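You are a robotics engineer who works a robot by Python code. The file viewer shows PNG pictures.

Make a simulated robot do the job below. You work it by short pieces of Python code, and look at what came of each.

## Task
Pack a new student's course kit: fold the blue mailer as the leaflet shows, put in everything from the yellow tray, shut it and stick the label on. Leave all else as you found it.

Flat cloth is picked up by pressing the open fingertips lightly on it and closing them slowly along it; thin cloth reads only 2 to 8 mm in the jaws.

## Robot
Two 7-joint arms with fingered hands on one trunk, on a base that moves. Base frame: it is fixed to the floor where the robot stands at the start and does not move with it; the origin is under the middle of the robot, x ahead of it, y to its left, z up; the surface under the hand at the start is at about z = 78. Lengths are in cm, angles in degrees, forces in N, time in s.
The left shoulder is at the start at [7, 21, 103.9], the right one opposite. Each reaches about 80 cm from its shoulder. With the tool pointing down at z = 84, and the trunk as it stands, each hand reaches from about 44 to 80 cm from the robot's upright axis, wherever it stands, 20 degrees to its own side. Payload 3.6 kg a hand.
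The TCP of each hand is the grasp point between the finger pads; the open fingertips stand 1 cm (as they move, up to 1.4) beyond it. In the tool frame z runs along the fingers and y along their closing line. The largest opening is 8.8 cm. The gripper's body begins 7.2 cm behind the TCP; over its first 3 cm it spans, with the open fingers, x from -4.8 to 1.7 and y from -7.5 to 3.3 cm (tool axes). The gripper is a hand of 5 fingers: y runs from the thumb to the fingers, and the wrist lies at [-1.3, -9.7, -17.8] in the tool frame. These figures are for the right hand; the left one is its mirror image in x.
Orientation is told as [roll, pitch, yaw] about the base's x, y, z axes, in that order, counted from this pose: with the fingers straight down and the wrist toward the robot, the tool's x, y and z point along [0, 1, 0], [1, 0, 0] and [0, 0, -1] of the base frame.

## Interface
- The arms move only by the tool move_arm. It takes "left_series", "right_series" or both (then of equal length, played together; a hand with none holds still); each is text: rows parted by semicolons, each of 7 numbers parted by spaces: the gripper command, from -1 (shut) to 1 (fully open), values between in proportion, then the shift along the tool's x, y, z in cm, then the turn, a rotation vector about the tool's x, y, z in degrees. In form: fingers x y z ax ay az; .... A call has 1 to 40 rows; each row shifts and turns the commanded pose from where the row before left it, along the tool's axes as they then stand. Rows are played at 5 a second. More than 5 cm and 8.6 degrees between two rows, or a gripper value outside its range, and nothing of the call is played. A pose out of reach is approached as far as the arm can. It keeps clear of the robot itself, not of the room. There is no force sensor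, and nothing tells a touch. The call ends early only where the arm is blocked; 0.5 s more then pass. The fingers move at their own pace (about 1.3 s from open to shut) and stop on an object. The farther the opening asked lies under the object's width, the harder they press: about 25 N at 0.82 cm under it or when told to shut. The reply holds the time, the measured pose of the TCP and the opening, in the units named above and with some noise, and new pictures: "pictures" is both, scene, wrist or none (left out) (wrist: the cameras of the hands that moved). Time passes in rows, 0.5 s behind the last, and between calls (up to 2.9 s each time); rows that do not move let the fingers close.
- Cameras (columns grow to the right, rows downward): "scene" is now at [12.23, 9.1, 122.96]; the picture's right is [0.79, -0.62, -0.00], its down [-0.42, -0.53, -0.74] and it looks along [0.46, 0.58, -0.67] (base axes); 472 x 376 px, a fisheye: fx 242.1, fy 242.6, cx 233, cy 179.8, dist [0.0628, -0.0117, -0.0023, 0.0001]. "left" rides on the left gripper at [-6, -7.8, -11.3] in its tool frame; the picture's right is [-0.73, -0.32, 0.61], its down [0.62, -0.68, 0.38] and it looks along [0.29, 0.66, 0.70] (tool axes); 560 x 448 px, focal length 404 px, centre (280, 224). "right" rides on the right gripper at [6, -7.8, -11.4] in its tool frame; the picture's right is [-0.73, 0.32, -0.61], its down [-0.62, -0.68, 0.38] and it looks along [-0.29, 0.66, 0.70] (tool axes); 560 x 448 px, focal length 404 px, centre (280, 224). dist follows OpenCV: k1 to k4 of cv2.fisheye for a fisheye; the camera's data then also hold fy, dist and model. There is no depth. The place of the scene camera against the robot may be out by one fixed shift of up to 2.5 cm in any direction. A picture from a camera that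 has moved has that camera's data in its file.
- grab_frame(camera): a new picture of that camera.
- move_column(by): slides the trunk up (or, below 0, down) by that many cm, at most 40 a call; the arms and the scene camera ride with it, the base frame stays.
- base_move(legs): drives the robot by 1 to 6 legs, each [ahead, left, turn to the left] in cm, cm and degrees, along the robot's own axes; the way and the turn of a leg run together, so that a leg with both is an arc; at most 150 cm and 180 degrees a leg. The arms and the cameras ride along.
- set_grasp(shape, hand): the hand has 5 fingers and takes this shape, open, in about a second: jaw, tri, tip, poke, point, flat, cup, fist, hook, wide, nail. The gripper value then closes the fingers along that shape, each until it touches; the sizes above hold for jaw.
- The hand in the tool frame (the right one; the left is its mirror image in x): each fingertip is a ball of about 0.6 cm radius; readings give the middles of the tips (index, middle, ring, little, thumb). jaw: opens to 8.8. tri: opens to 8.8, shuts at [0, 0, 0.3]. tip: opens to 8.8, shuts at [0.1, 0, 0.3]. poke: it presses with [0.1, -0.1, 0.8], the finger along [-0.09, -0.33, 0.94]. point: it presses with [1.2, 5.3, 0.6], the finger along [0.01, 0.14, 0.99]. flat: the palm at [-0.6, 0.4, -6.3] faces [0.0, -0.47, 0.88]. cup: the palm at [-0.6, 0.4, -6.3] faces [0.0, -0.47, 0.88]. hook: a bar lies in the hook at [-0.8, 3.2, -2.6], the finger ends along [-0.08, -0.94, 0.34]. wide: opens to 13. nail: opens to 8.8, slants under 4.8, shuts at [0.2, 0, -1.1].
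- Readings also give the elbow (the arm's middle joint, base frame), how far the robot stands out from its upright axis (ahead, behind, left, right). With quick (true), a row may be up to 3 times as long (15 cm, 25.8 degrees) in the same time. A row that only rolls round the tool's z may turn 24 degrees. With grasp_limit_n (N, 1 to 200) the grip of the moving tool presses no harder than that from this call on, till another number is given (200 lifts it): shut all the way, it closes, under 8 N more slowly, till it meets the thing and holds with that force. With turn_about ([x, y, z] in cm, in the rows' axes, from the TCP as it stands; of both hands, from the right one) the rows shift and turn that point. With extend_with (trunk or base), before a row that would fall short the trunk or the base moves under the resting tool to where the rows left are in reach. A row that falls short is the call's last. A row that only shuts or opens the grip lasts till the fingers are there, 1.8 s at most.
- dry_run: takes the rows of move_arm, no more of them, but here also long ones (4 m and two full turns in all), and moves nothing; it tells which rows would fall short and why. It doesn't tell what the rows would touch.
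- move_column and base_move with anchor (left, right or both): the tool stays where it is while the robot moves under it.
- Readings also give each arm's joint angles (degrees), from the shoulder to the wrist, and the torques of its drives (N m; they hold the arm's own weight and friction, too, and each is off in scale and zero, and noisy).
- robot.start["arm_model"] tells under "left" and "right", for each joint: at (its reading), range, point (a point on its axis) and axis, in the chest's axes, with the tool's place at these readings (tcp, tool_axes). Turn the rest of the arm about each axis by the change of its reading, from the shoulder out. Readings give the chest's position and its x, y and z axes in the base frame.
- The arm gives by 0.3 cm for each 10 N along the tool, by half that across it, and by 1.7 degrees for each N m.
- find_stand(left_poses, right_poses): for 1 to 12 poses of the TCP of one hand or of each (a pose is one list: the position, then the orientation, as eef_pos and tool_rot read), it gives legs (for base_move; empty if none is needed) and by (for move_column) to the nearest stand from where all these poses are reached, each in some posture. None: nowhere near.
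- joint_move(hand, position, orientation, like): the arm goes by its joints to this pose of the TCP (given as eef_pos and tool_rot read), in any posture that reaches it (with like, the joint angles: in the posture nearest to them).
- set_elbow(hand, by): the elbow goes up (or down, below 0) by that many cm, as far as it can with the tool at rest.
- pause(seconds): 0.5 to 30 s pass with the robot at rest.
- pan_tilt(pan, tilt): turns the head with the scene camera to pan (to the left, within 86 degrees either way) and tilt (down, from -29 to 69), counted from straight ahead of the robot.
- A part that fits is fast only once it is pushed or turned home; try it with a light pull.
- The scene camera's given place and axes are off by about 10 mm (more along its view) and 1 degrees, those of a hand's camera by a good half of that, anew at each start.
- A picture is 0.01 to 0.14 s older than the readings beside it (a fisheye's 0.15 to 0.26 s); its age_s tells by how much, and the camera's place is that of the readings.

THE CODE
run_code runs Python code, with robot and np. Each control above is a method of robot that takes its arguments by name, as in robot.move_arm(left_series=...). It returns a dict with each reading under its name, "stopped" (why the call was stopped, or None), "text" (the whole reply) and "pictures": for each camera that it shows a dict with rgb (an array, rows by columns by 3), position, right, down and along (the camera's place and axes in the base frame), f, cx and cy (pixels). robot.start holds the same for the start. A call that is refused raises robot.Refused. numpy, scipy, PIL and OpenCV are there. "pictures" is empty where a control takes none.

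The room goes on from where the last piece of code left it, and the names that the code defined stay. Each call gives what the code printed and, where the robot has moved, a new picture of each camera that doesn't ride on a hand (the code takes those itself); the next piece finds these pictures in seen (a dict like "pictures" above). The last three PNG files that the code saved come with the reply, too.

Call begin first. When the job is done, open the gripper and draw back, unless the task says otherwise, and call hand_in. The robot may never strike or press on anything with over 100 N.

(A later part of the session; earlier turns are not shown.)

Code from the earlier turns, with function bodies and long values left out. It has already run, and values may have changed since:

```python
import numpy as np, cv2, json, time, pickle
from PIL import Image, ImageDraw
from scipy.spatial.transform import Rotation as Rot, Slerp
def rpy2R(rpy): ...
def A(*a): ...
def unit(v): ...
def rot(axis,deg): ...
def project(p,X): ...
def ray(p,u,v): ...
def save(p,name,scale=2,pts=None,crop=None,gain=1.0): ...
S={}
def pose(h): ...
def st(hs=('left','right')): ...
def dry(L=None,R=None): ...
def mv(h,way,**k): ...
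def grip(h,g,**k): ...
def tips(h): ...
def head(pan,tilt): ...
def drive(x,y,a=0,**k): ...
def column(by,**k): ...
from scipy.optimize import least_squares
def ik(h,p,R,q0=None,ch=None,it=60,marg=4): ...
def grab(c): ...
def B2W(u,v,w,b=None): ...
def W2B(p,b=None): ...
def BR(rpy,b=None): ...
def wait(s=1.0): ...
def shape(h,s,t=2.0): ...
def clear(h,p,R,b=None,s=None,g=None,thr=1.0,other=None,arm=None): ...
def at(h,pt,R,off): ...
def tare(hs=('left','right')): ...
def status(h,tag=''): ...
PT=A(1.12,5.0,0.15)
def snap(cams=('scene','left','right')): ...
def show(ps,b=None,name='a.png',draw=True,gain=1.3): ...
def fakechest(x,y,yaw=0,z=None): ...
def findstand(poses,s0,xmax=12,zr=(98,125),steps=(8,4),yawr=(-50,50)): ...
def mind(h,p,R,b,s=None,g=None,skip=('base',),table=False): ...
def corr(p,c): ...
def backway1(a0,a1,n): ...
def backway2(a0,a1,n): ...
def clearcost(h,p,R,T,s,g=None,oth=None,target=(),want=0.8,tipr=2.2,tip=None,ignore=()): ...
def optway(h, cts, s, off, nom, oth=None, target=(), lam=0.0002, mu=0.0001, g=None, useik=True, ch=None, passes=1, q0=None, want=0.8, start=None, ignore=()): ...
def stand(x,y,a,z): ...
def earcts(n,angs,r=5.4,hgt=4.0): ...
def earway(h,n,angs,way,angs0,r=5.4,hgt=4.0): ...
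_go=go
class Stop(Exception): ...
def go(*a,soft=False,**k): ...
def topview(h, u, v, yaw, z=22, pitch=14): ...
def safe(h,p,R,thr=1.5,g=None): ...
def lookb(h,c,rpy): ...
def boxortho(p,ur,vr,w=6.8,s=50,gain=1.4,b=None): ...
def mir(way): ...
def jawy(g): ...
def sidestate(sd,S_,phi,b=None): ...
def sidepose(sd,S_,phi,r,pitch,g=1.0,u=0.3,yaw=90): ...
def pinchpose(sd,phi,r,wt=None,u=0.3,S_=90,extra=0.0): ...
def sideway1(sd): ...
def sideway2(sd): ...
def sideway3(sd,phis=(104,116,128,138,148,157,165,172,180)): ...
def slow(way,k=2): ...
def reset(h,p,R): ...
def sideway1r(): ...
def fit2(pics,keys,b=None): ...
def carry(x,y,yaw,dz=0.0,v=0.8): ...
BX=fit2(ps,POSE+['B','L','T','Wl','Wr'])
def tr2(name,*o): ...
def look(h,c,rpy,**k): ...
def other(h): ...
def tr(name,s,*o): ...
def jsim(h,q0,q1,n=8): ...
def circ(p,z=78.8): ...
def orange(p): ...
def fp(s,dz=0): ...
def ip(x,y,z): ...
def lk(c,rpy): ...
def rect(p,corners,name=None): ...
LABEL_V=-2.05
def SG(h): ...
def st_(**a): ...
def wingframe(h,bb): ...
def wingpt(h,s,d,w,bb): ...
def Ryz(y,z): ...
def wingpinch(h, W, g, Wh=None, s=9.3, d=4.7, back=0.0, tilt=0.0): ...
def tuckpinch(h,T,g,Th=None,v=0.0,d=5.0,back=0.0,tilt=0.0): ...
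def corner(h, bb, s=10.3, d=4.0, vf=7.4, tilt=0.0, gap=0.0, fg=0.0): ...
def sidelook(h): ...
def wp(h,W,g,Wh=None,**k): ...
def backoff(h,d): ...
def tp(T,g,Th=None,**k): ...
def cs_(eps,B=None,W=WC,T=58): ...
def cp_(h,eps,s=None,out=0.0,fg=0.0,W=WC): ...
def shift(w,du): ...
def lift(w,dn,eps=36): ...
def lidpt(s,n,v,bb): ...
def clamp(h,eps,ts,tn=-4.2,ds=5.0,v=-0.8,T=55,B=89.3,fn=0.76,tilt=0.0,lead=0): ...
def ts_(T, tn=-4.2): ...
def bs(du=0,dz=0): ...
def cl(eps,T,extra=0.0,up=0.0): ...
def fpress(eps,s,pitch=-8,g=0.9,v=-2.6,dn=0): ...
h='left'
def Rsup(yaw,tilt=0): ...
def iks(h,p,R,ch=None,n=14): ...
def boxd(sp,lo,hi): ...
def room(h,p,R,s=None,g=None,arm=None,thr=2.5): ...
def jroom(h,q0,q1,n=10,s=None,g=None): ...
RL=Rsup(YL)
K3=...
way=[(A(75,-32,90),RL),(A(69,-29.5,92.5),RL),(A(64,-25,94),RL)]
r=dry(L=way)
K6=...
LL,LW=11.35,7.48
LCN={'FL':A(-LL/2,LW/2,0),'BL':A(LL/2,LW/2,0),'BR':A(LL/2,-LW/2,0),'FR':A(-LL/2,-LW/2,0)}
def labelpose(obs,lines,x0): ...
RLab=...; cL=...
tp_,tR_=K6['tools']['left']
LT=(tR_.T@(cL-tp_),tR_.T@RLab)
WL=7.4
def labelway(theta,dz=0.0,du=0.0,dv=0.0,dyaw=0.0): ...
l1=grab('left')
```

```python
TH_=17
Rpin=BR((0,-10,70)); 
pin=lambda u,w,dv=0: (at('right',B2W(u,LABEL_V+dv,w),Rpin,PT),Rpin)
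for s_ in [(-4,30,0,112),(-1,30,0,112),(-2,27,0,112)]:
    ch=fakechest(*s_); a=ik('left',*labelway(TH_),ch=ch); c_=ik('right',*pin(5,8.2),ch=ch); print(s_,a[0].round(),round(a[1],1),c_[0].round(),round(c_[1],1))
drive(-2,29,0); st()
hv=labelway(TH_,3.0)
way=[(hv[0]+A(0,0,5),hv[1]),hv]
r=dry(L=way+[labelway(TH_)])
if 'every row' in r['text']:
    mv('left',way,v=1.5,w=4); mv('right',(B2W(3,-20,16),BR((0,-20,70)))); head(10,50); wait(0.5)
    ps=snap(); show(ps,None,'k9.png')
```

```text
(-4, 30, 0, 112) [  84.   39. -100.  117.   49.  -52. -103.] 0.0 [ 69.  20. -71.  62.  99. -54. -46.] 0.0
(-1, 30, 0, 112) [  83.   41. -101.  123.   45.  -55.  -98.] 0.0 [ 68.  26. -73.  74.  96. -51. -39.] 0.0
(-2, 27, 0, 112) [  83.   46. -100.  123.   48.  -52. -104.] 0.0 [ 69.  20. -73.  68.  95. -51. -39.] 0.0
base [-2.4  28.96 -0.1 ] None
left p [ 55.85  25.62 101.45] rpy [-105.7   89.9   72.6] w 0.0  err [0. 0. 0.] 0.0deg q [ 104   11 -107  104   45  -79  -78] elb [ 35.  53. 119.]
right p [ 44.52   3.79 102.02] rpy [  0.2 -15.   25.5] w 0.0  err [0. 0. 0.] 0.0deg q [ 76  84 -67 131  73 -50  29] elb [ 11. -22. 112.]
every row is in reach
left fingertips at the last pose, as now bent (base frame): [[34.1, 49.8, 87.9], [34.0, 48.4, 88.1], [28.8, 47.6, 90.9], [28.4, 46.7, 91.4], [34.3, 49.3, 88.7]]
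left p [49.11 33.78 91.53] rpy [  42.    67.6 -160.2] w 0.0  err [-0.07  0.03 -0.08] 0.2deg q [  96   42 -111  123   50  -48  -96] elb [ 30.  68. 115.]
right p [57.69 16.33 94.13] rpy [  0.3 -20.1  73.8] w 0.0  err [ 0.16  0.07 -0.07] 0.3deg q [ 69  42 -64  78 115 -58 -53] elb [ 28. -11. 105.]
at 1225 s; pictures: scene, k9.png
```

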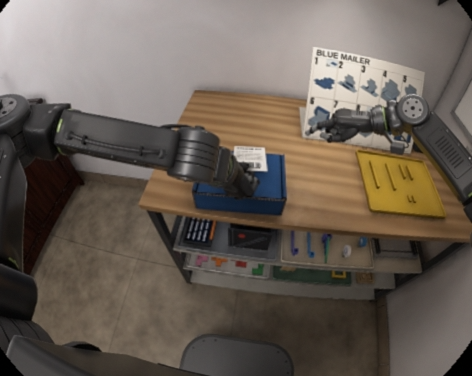

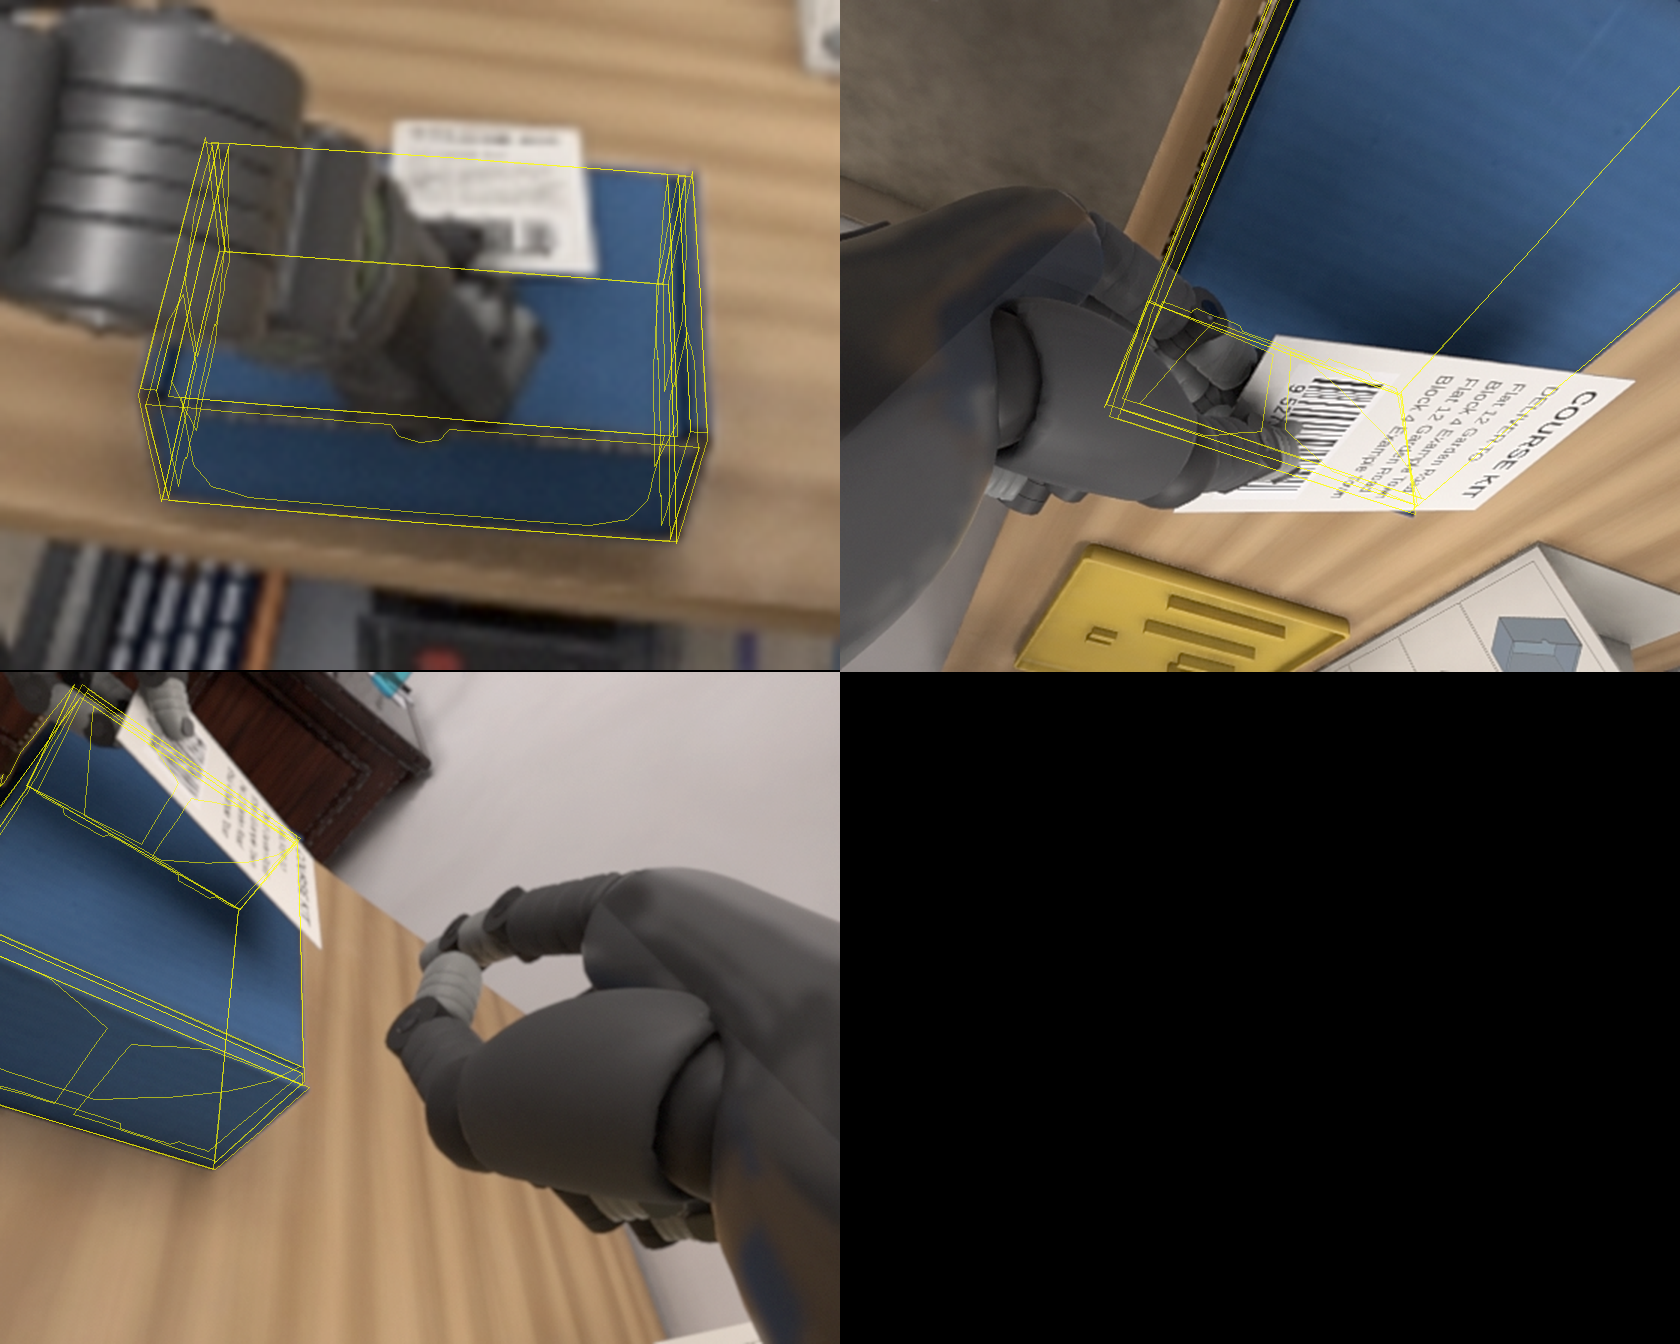

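```python
import inspect
print(status('left')); print(status('right'))
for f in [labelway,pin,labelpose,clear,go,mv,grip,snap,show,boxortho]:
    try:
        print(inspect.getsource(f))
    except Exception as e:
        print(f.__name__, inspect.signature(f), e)
print(LT)
print(BX)
```

```text
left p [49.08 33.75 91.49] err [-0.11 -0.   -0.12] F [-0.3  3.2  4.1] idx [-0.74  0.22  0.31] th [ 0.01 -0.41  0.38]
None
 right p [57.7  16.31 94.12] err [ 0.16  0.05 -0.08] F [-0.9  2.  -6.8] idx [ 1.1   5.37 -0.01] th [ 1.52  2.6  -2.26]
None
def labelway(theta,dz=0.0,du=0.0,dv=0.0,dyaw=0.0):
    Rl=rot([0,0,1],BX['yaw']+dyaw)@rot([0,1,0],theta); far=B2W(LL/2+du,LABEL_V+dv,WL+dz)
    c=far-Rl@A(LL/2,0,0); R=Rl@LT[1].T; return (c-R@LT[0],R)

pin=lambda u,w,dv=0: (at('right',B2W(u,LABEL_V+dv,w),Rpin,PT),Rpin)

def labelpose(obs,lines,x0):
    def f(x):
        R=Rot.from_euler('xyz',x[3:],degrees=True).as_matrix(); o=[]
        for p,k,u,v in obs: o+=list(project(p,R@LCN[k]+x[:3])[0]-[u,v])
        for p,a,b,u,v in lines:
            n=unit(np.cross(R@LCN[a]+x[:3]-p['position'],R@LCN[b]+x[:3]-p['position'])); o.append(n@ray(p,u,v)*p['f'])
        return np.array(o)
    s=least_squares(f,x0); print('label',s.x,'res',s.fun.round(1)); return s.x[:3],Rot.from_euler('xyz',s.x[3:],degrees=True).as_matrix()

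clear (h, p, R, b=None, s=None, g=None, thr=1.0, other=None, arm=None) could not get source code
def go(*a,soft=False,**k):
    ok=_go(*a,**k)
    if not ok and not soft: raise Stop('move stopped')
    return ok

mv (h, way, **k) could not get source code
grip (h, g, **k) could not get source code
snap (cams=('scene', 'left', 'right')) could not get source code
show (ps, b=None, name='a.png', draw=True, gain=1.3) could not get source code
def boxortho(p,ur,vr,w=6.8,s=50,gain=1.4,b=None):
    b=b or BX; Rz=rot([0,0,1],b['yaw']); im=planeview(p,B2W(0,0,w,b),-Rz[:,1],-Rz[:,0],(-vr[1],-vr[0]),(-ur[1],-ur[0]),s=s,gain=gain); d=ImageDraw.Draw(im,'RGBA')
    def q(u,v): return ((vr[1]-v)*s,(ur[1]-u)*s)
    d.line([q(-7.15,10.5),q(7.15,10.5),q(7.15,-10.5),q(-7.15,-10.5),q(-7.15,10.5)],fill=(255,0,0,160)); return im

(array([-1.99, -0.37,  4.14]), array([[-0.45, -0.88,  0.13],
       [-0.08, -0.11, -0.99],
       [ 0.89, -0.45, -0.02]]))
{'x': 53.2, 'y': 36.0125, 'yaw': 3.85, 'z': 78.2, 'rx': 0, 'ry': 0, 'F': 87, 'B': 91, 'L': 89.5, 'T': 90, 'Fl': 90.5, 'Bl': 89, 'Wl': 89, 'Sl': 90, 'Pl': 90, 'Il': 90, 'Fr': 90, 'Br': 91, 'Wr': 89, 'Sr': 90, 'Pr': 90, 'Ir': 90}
at 1225 s; pictures: none, as the robot has not moved
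```

```python
ps=snap()
print(type(ps), list(ps.keys()) if hasattr(ps,'keys') else len(ps))
from PIL import Image
for k in ['scene','left','right']:
    p=ps[k]
    im=Image.fromarray(p['rgb']); im=im.resize((im.width*2,im.height*2),Image.LANCZOS); im.save(f'{k}.png')
```

```text
<class 'list'> 3
Traceback (most recent call last):
  File "code201", line 5, in <module>
    p=ps[k]
      ~~^^^
TypeError: list indices must be integers or slices, not str
at 1225 s; pictures: none, as the robot has not moved
```

```python
def sv3(ps):
    for k,p in zip(['scene','left','right'],ps):
        im=Image.fromarray(p['rgb']); im=im.resize((im.width*2,im.height*2),Image.LANCZOS); im.save(f'{k}.png')
sv3(ps)
```

```text
at 1225 s; pictures: scene.png, left.png, right.png
```

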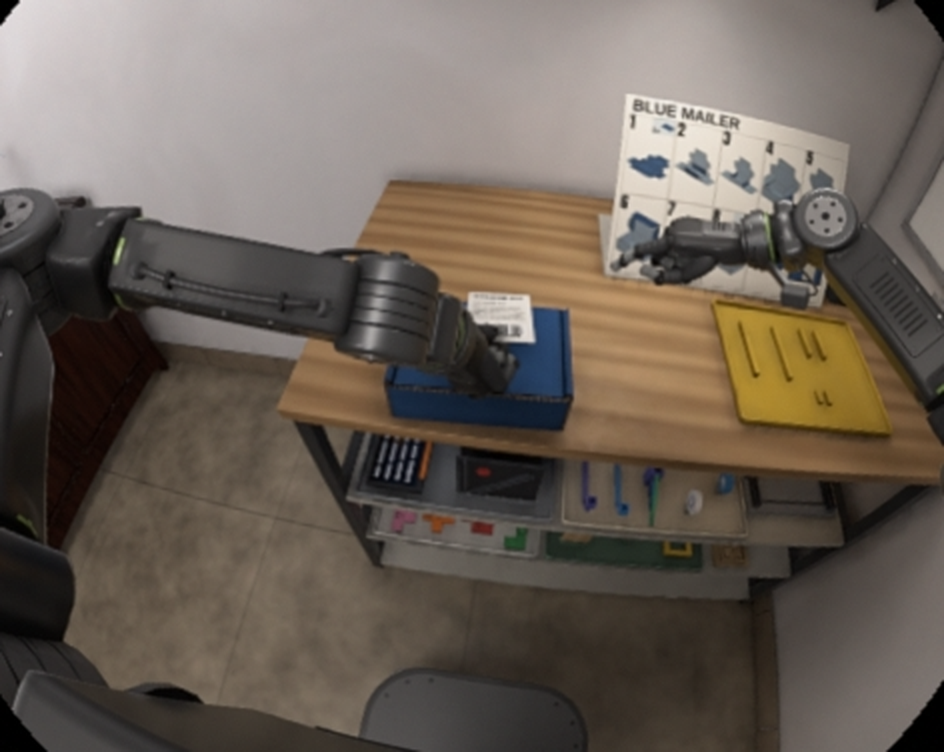

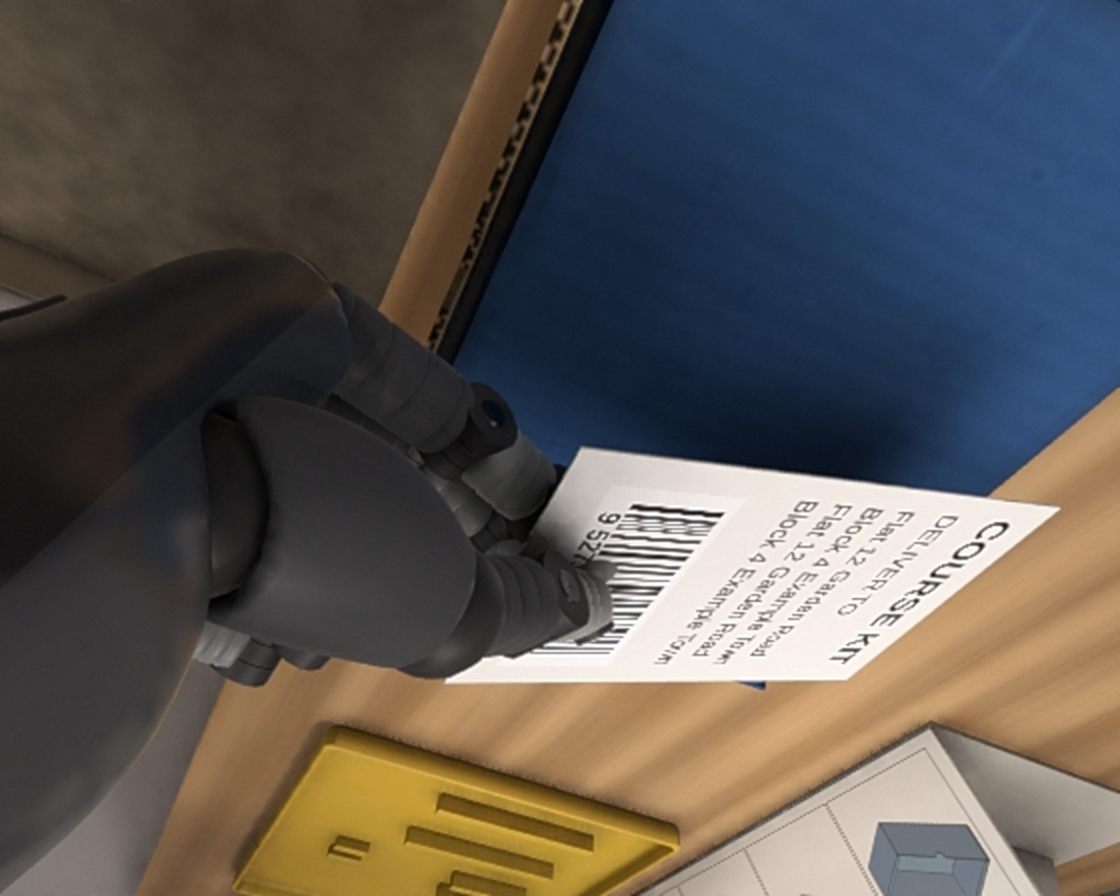

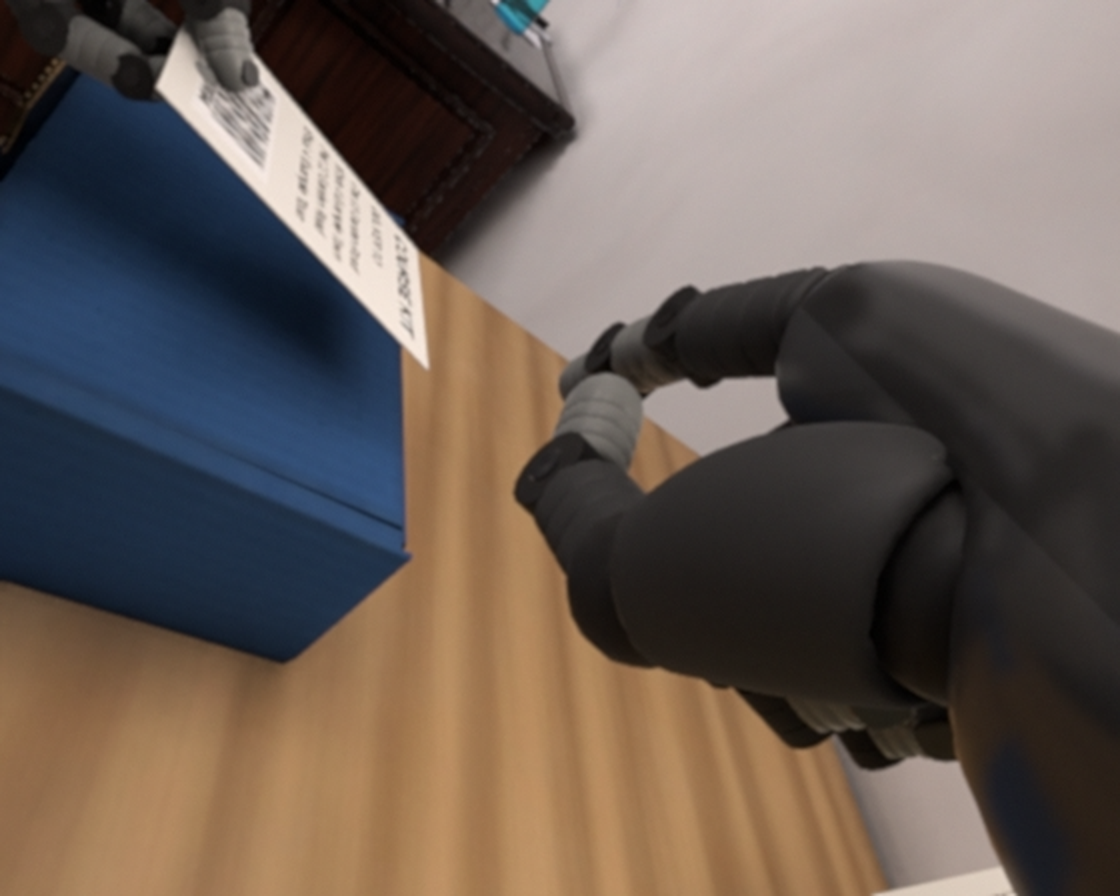

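```python
tare()
go(L=[labelway(17,dz=1.5),labelway(17,dz=0.6)],v=4)
wait(0.5)
status('left')
ps=snap()
def drawlabel(p,c,R,name,z=2):
    im=Image.fromarray(p['rgb']).resize((p['rgb'].shape[1]*z,p['rgb'].shape[0]*z),Image.LANCZOS); d=ImageDraw.Draw(im,'RGBA')
    for cc,RR,col in [(c,R,(255,0,0,200)),(B2W(0,LABEL_V,7.3),rot([0,0,1],BX['yaw']),(0,255,0,200))]:
        pts=[project(p,RR@LCN[k]+cc)[0] for k in ['FL','BL','BR','FR','FL']]
        d.line([((q[0]+.5)*z,(q[1]+.5)*z) for q in pts],fill=col)
    im.save(name)
def labnow():
    p,R=pose('left')[:2]; return p+R@LT[0], R@LT[1]
c,R=labnow(); print(W2B(c))
for k,p in zip(['scene','left','right'],ps): drawlabel(p,c,R,k+'.png')
```

```text
left p [49.22 33.77 89.12] rpy [  42.    67.6 -160.1] w 0.0  err [ 0.04  0.01 -0.09] 0.2deg q [  94   41 -112  122   47  -48  -95] elb [ 29.  68. 113.]
 left p [49.21 33.81 89.1 ] err [ 0.03  0.05 -0.11] F [ 1.  -0.9 -1.1] idx [-0.74  0.22  0.31] th [ 0.01 -0.41  0.38]
[ 0.28 -2.    9.56]
at 1227 s; pictures: scene, scene.png, left.png, right.png
```

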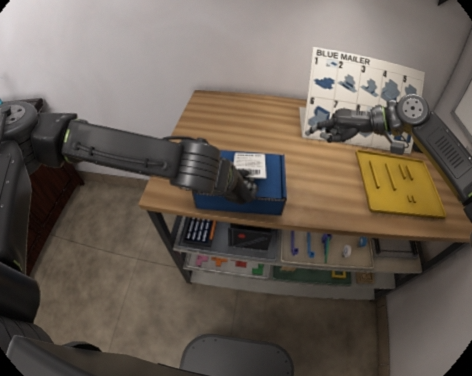

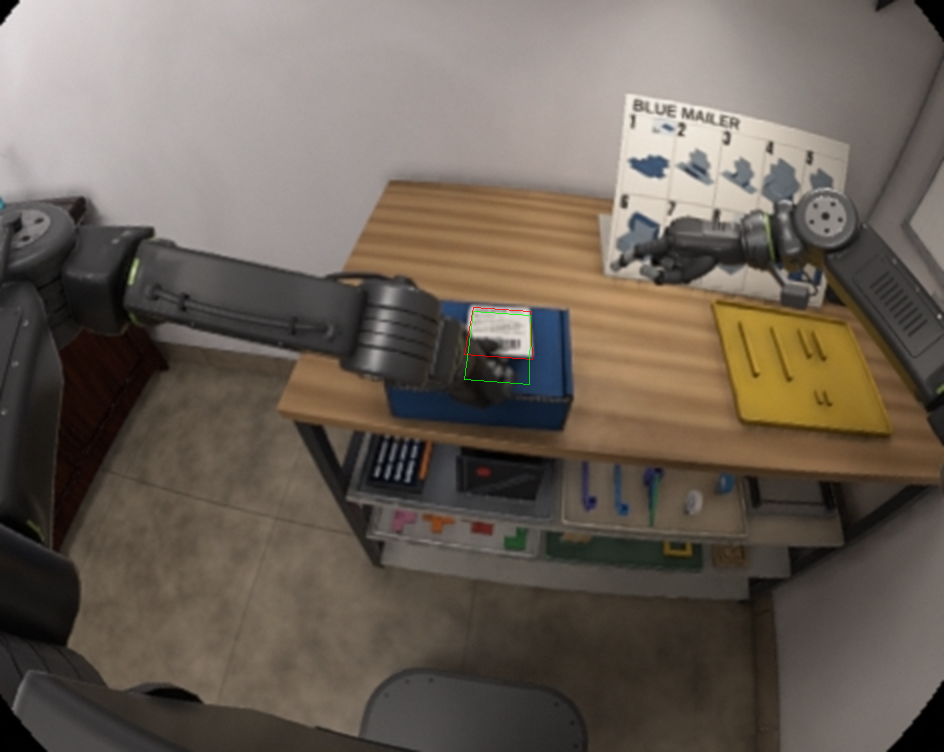

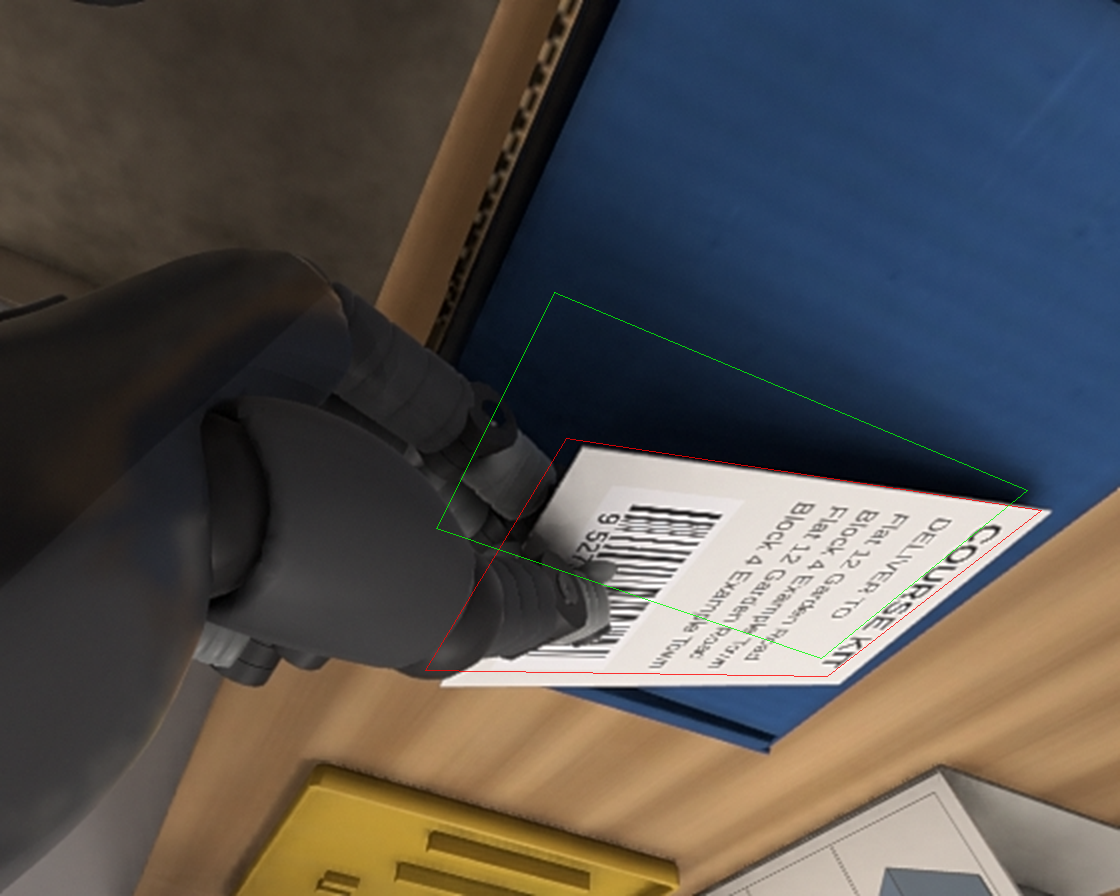

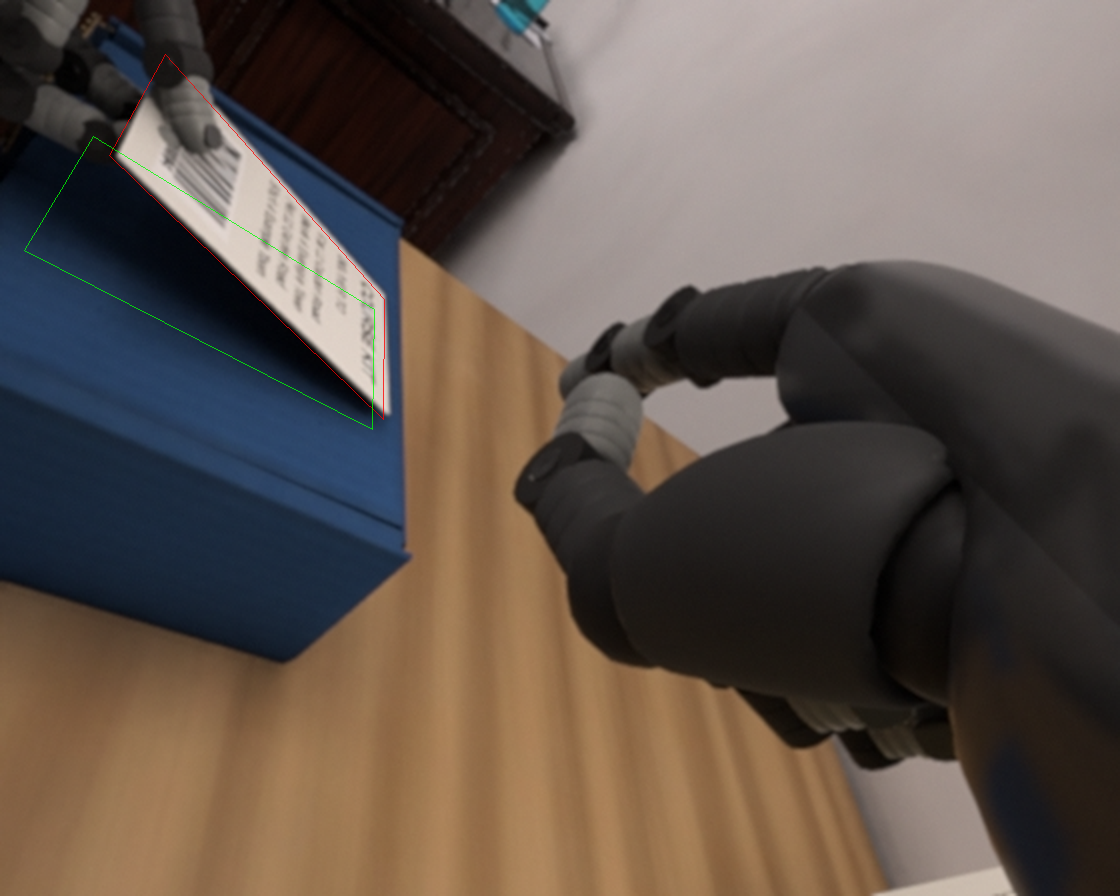

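```python
for dz in [0.6,0.3,0.0]:
    p,R=labelway(17,dz=dz); print(dz, clear('left',p,R,BX,'tri',-1,2.0))
for u,w in [(4.9,12),(4.9,9.5),(4.9,8.2)]:
    p,R=pin(u,w); print(u,w, clear('right',p,R,BX,'point',1,3.0,other('right')))
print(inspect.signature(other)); print(tips('left')); print([W2B(t) for t in tips('left')])
r=dry(R=[pin(4.9,12),pin(4.9,8.2)]); print(r['text'][:400])
```

```text
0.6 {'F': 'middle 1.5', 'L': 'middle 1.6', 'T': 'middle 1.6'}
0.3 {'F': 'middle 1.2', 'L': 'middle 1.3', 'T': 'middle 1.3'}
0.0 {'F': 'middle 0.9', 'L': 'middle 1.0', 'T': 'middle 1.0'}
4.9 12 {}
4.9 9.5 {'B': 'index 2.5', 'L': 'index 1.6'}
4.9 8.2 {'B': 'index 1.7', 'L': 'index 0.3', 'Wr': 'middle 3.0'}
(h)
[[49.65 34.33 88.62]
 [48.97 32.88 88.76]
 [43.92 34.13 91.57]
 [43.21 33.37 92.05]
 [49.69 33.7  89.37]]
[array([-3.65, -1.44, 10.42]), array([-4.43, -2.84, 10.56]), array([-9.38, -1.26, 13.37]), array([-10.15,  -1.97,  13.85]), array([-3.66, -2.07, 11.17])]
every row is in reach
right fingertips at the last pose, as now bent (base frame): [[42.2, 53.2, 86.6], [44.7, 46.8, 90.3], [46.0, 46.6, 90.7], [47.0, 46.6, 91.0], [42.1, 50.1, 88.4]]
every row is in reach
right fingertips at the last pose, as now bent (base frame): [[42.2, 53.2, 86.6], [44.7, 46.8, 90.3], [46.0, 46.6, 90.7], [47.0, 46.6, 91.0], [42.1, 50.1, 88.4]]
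at 1227 s; pictures: scene
```

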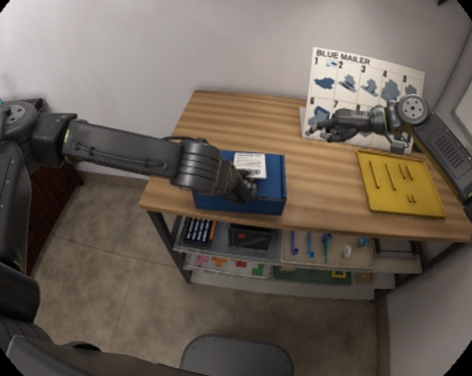

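```python
go(L=[labelway(17,dz=0.0)],v=2)
go(R=[pin(4.9,14,0),pin(4.9,10.2)],v=8)
wait(0.5)
status('left'); status('right'); print(W2B(tips('right')[0]))
ps=snap()
c,R=labnow(); print(W2B(c))
for k,p in zip(['scene','left','right'],ps): drawlabel(p,c,R,k+'.png')
```

```text
left p [49.32 33.86 88.42] rpy [  42.    67.5 -160.2] w 0.0  err [ 0.14  0.1  -0.19] 0.2deg q [  93   41 -112  122   46  -47  -95] elb [ 30.  68. 113.]
Traceback (most recent call last):
  File "code205", line 2, in <module>
    go(R=[pin(4.9,14,0),pin(4.9,10.2)],v=8)
    ~~^^^^^^^^^^^^^^^^^^^^^^^^^^^^^^^^^^^^^
  File "code53", line 5, in go
    ok=_go(*a,**k)
Refused: row 1 steps farther than a row can; nothing moved
at 1228 s; pictures: scene
```

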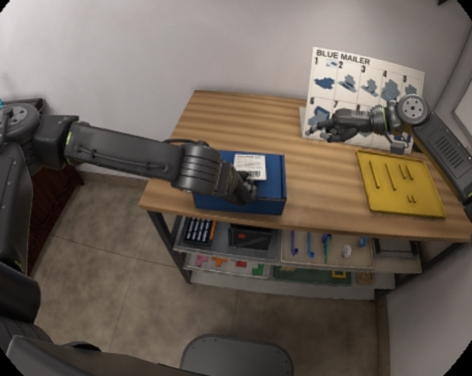

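```python
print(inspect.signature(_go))
go(R=[pin(4.9,14,0)],v=2)
go(R=[pin(4.9,10.2)],v=1)
wait(0.5)
status('left'); status('right'); print(W2B(tips('right')[0]))
ps=snap()
c,R=labnow(); print(W2B(c))
for k,p in zip(['scene','left','right'],ps): drawlabel(p,c,R,k+'.png')
```

```text
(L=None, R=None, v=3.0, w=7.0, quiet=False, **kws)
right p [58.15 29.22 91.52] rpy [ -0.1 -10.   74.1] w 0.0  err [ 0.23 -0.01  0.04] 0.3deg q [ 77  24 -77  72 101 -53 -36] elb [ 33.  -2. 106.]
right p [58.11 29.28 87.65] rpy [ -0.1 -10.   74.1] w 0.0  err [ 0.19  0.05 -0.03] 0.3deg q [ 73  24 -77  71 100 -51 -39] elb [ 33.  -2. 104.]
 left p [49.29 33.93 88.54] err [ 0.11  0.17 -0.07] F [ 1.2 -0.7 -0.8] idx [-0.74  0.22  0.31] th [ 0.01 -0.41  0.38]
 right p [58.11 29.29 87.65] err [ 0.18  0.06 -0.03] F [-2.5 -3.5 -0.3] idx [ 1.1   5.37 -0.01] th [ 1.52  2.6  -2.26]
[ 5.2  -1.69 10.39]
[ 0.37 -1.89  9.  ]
at 1231 s; pictures: scene, scene.png, left.png, right.png
```

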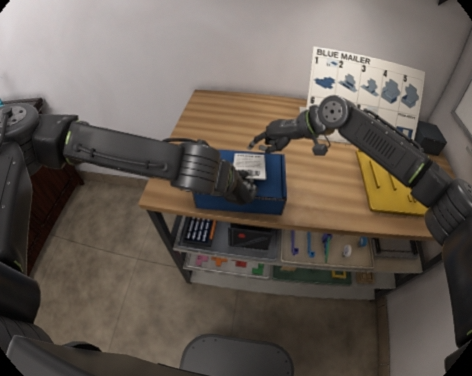

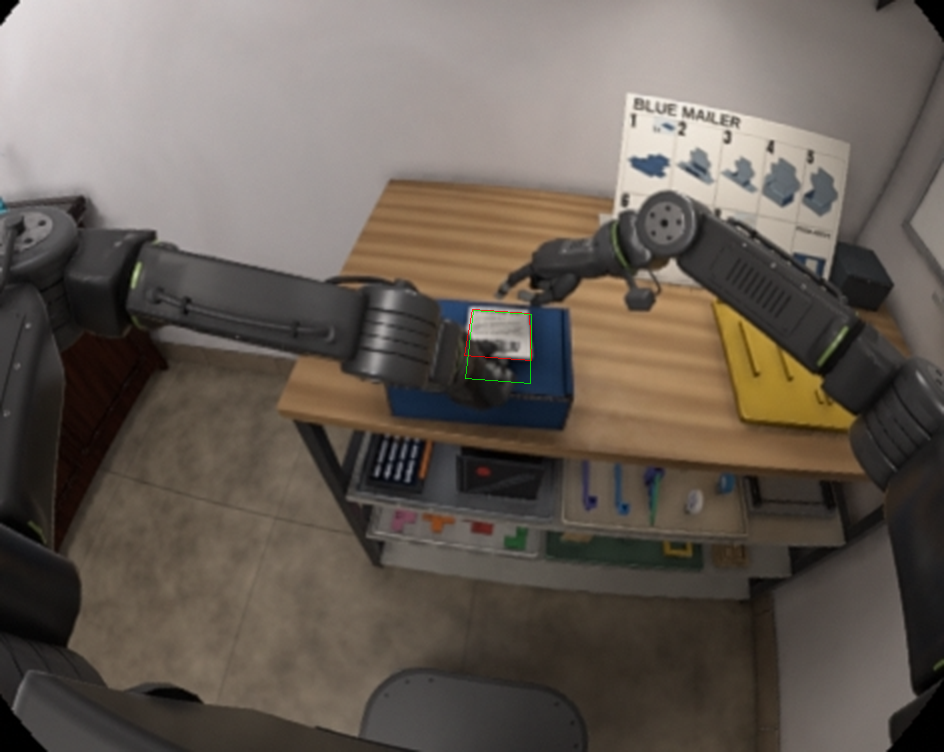

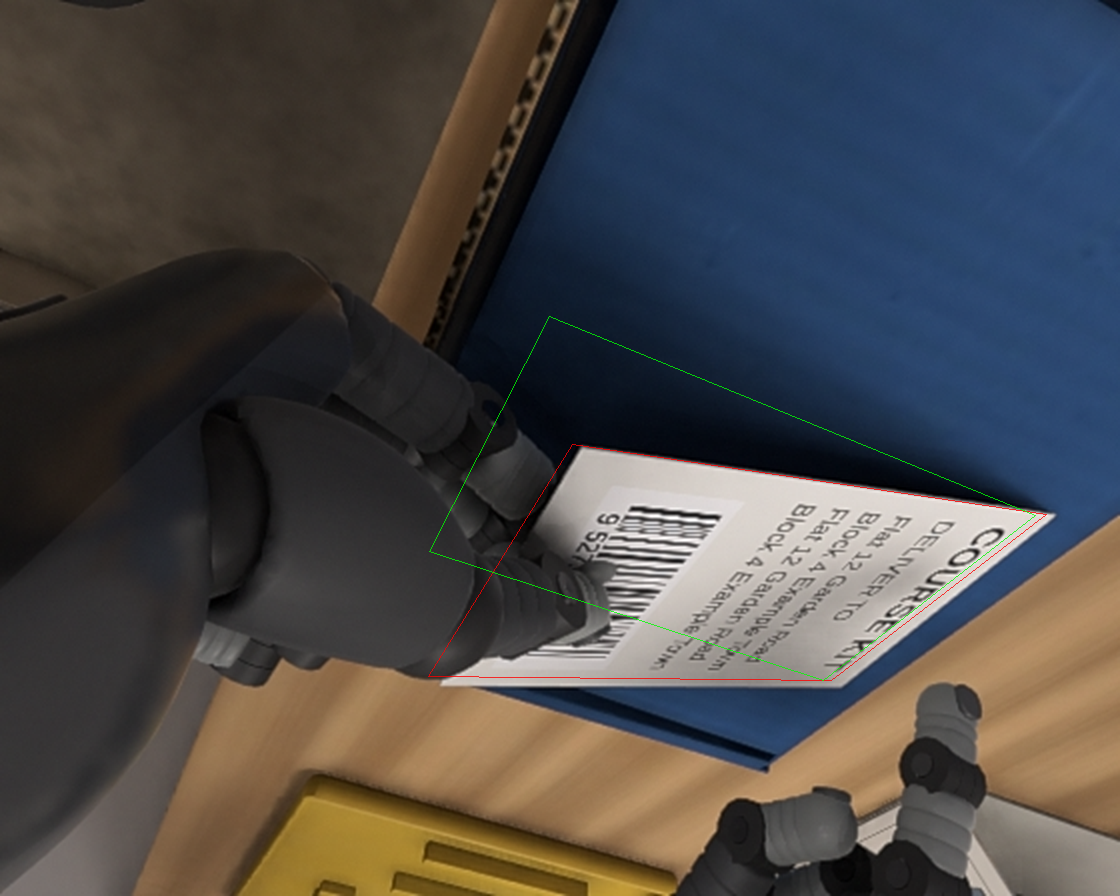

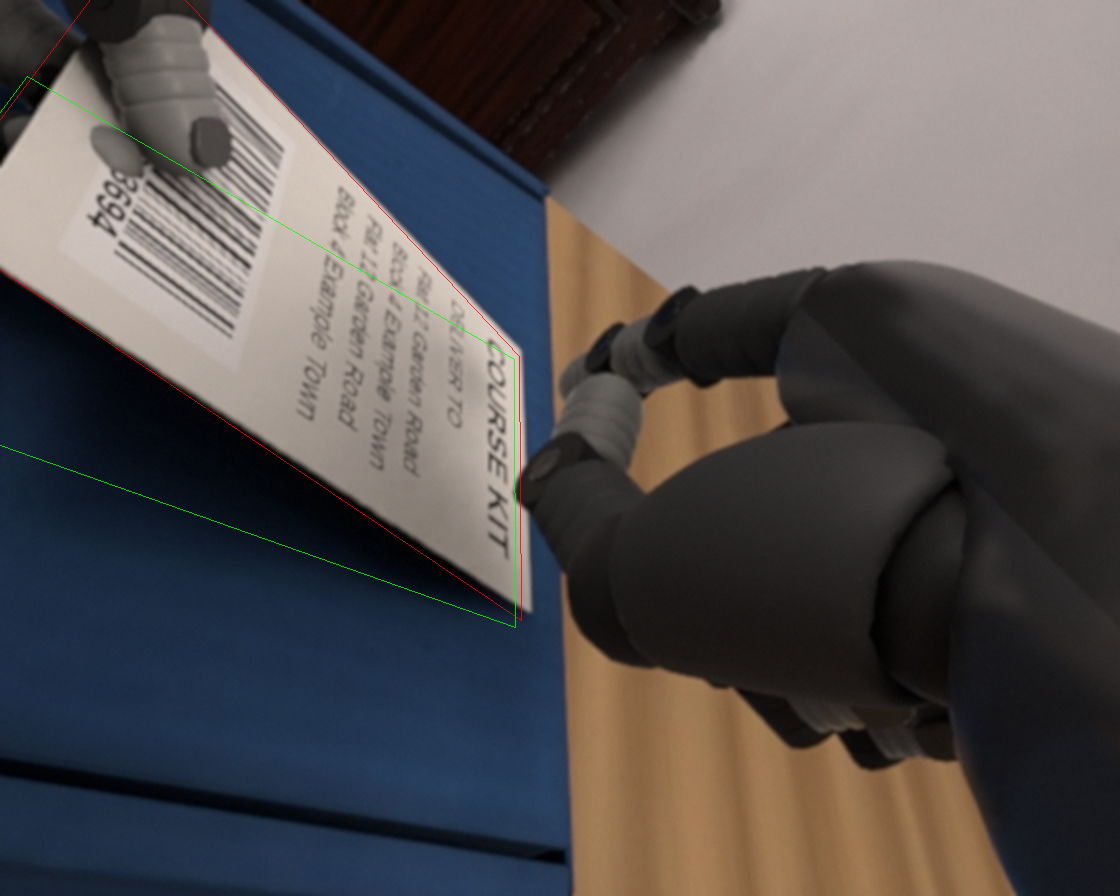

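```python
pl,pr=ps[1],ps[2]
h=lambda a:(a/2-0.5)
obs=[(pl,'BL',h(1055),h(515)),(pl,'BR',h(841),h(687)),(pl,'FL',h(581),h(447)),(pl,'FR',h(441),h(685)),(pr,'BL',h(522),h(349)),(pr,'BR',h(531),h(610))]
x0=np.r_[c,Rot.from_matrix(R).as_euler('xyz',degrees=True)]
lc,lR=labelpose(obs,[(pr,'FR','BR',h(0),h(271)),(pr,'FL','BL',h(211),h(29))],x0)
for k in LCN: print(k, W2B(lc+lR@LCN[k]))
print(W2B(lc))
show(ps,BX,'a.png')
```

```text
label [53.86 34.22 87.24 -0.23 16.5   4.96] res [ 1.1 -0.8  1.3 -1.6 -2.7  0.1 -1.3 -1.6  0.8  1.8  1.6  2.6  1.6  0.8]
FL [-4.98  1.8  10.64]
BL [5.9  2.01 7.41]
BR [ 6.05 -5.47  7.44]
FR [-4.83 -5.68 10.67]
[ 0.54 -1.83  9.04]
at 1231 s; pictures: a.png
```

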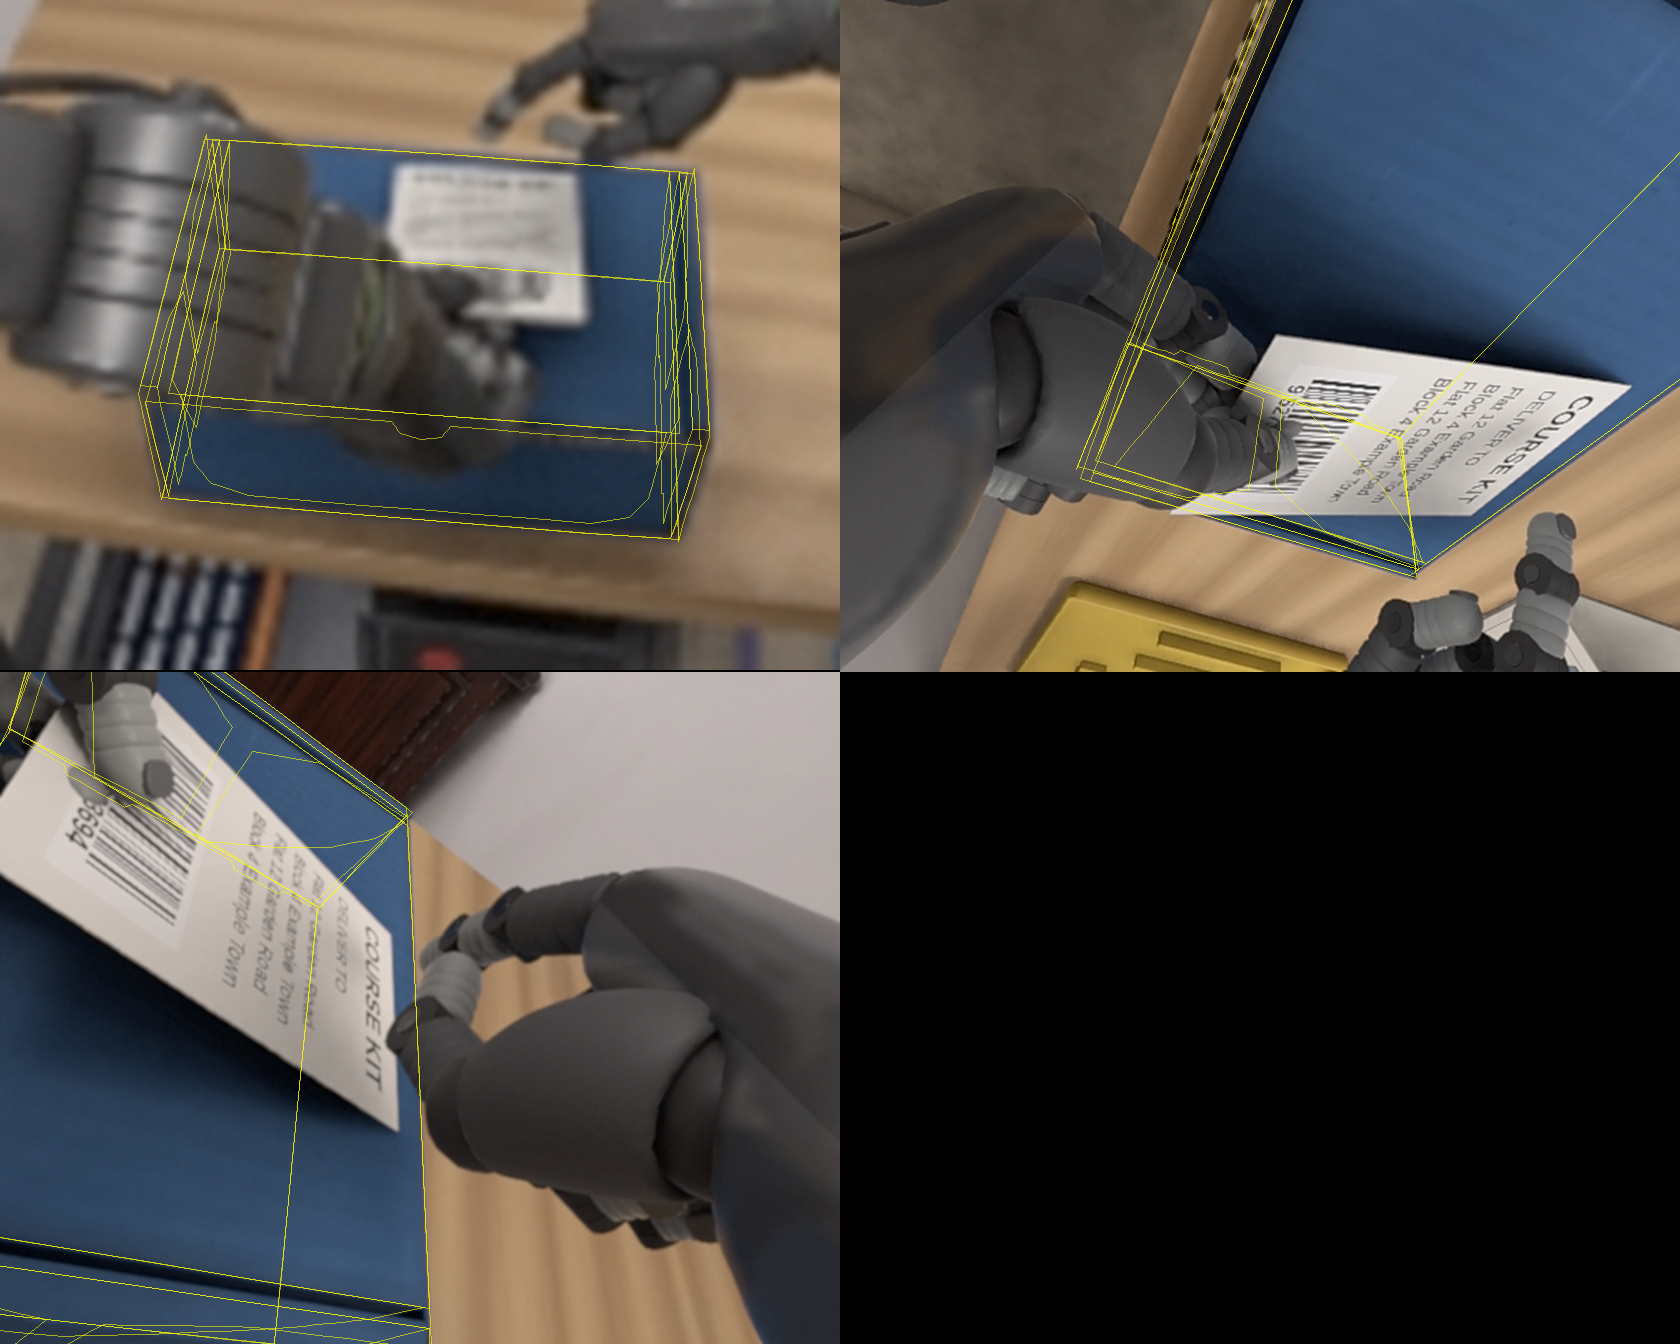

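```python
cor=dict(du=-0.2,dv=-0.3,dyaw=-1.0)
go(L=[labelway(17,dz=0.4)],v=0.4,quiet=True)
go(L=[labelway(17,dz=0.4,**cor),labelway(17,dz=-0.1,**cor)],v=0.25)
tare()
for w in [9.2,8.7,8.4,8.2,8.05]:
    go(R=[pin(4.7,w-0.15,-0.3)],v=0.3,quiet=True); status('right'); print('   tip',W2B(tips('right')[0]))
status('left')
ps=snap()
c,R=labnow(); print(W2B(c))
for k,p in zip(['scene','left','right'],ps): drawlabel(p,c,R,k+'.png')
```

```text
left p [49.02 33.69 88.48] rpy [  42.2   67.5 -161. ] w 0.0  err [ 0.02  0.07 -0.03] 0.1deg q [  93   41 -112  122   46  -47  -95] elb [ 30.  68. 112.]
 right p [57.85 28.99 86.68] err [0.11 0.08 0.15] F [ 2.4  1.7 -0.6] idx [ 1.1   5.37 -0.01] th [ 1.52  2.6  -2.26]
   tip [ 4.92 -1.97  9.42]
 right p [57.87 28.95 86.04] err [0.12 0.04 0.01] F [-0.3 -0.9  0.7] idx [ 1.1   5.37 -0.01] th [ 1.52  2.6  -2.26]
   tip [ 4.94 -2.01  8.78]
 right p [57.81 28.9  85.71] err [ 0.06 -0.01 -0.02] F [ 0.1 -0.7  0.7] idx [ 1.1   5.37 -0.01] th [ 1.52  2.6  -2.26]
   tip [ 4.87 -2.05  8.45]
 right p [57.96 29.   85.43] err [ 0.22  0.09 -0.1 ] F [ 0.2 -0.7  0.5] idx [ 1.1   5.37 -0.01] th [ 1.52  2.6  -2.26]
   tip [ 5.03 -1.96  8.17]
 right p [57.96 28.97 85.37] err [ 0.22  0.06 -0.01] F [ 0.4 -0.8  1.4] idx [ 1.1   5.37 -0.01] th [ 1.52  2.6  -2.26]
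   tip [ 5.03 -2.    8.12]
 left p [49.02 33.68 88.49] err [ 0.02  0.06 -0.02] F [ 0.3 -0.9 -0.5] idx [-0.74  0.22  0.31] th [ 0.06 -0.41  0.27]
[ 0.07 -2.2   8.95]
at 1238 s; pictures: scene, scene.png, left.png, right.png
```

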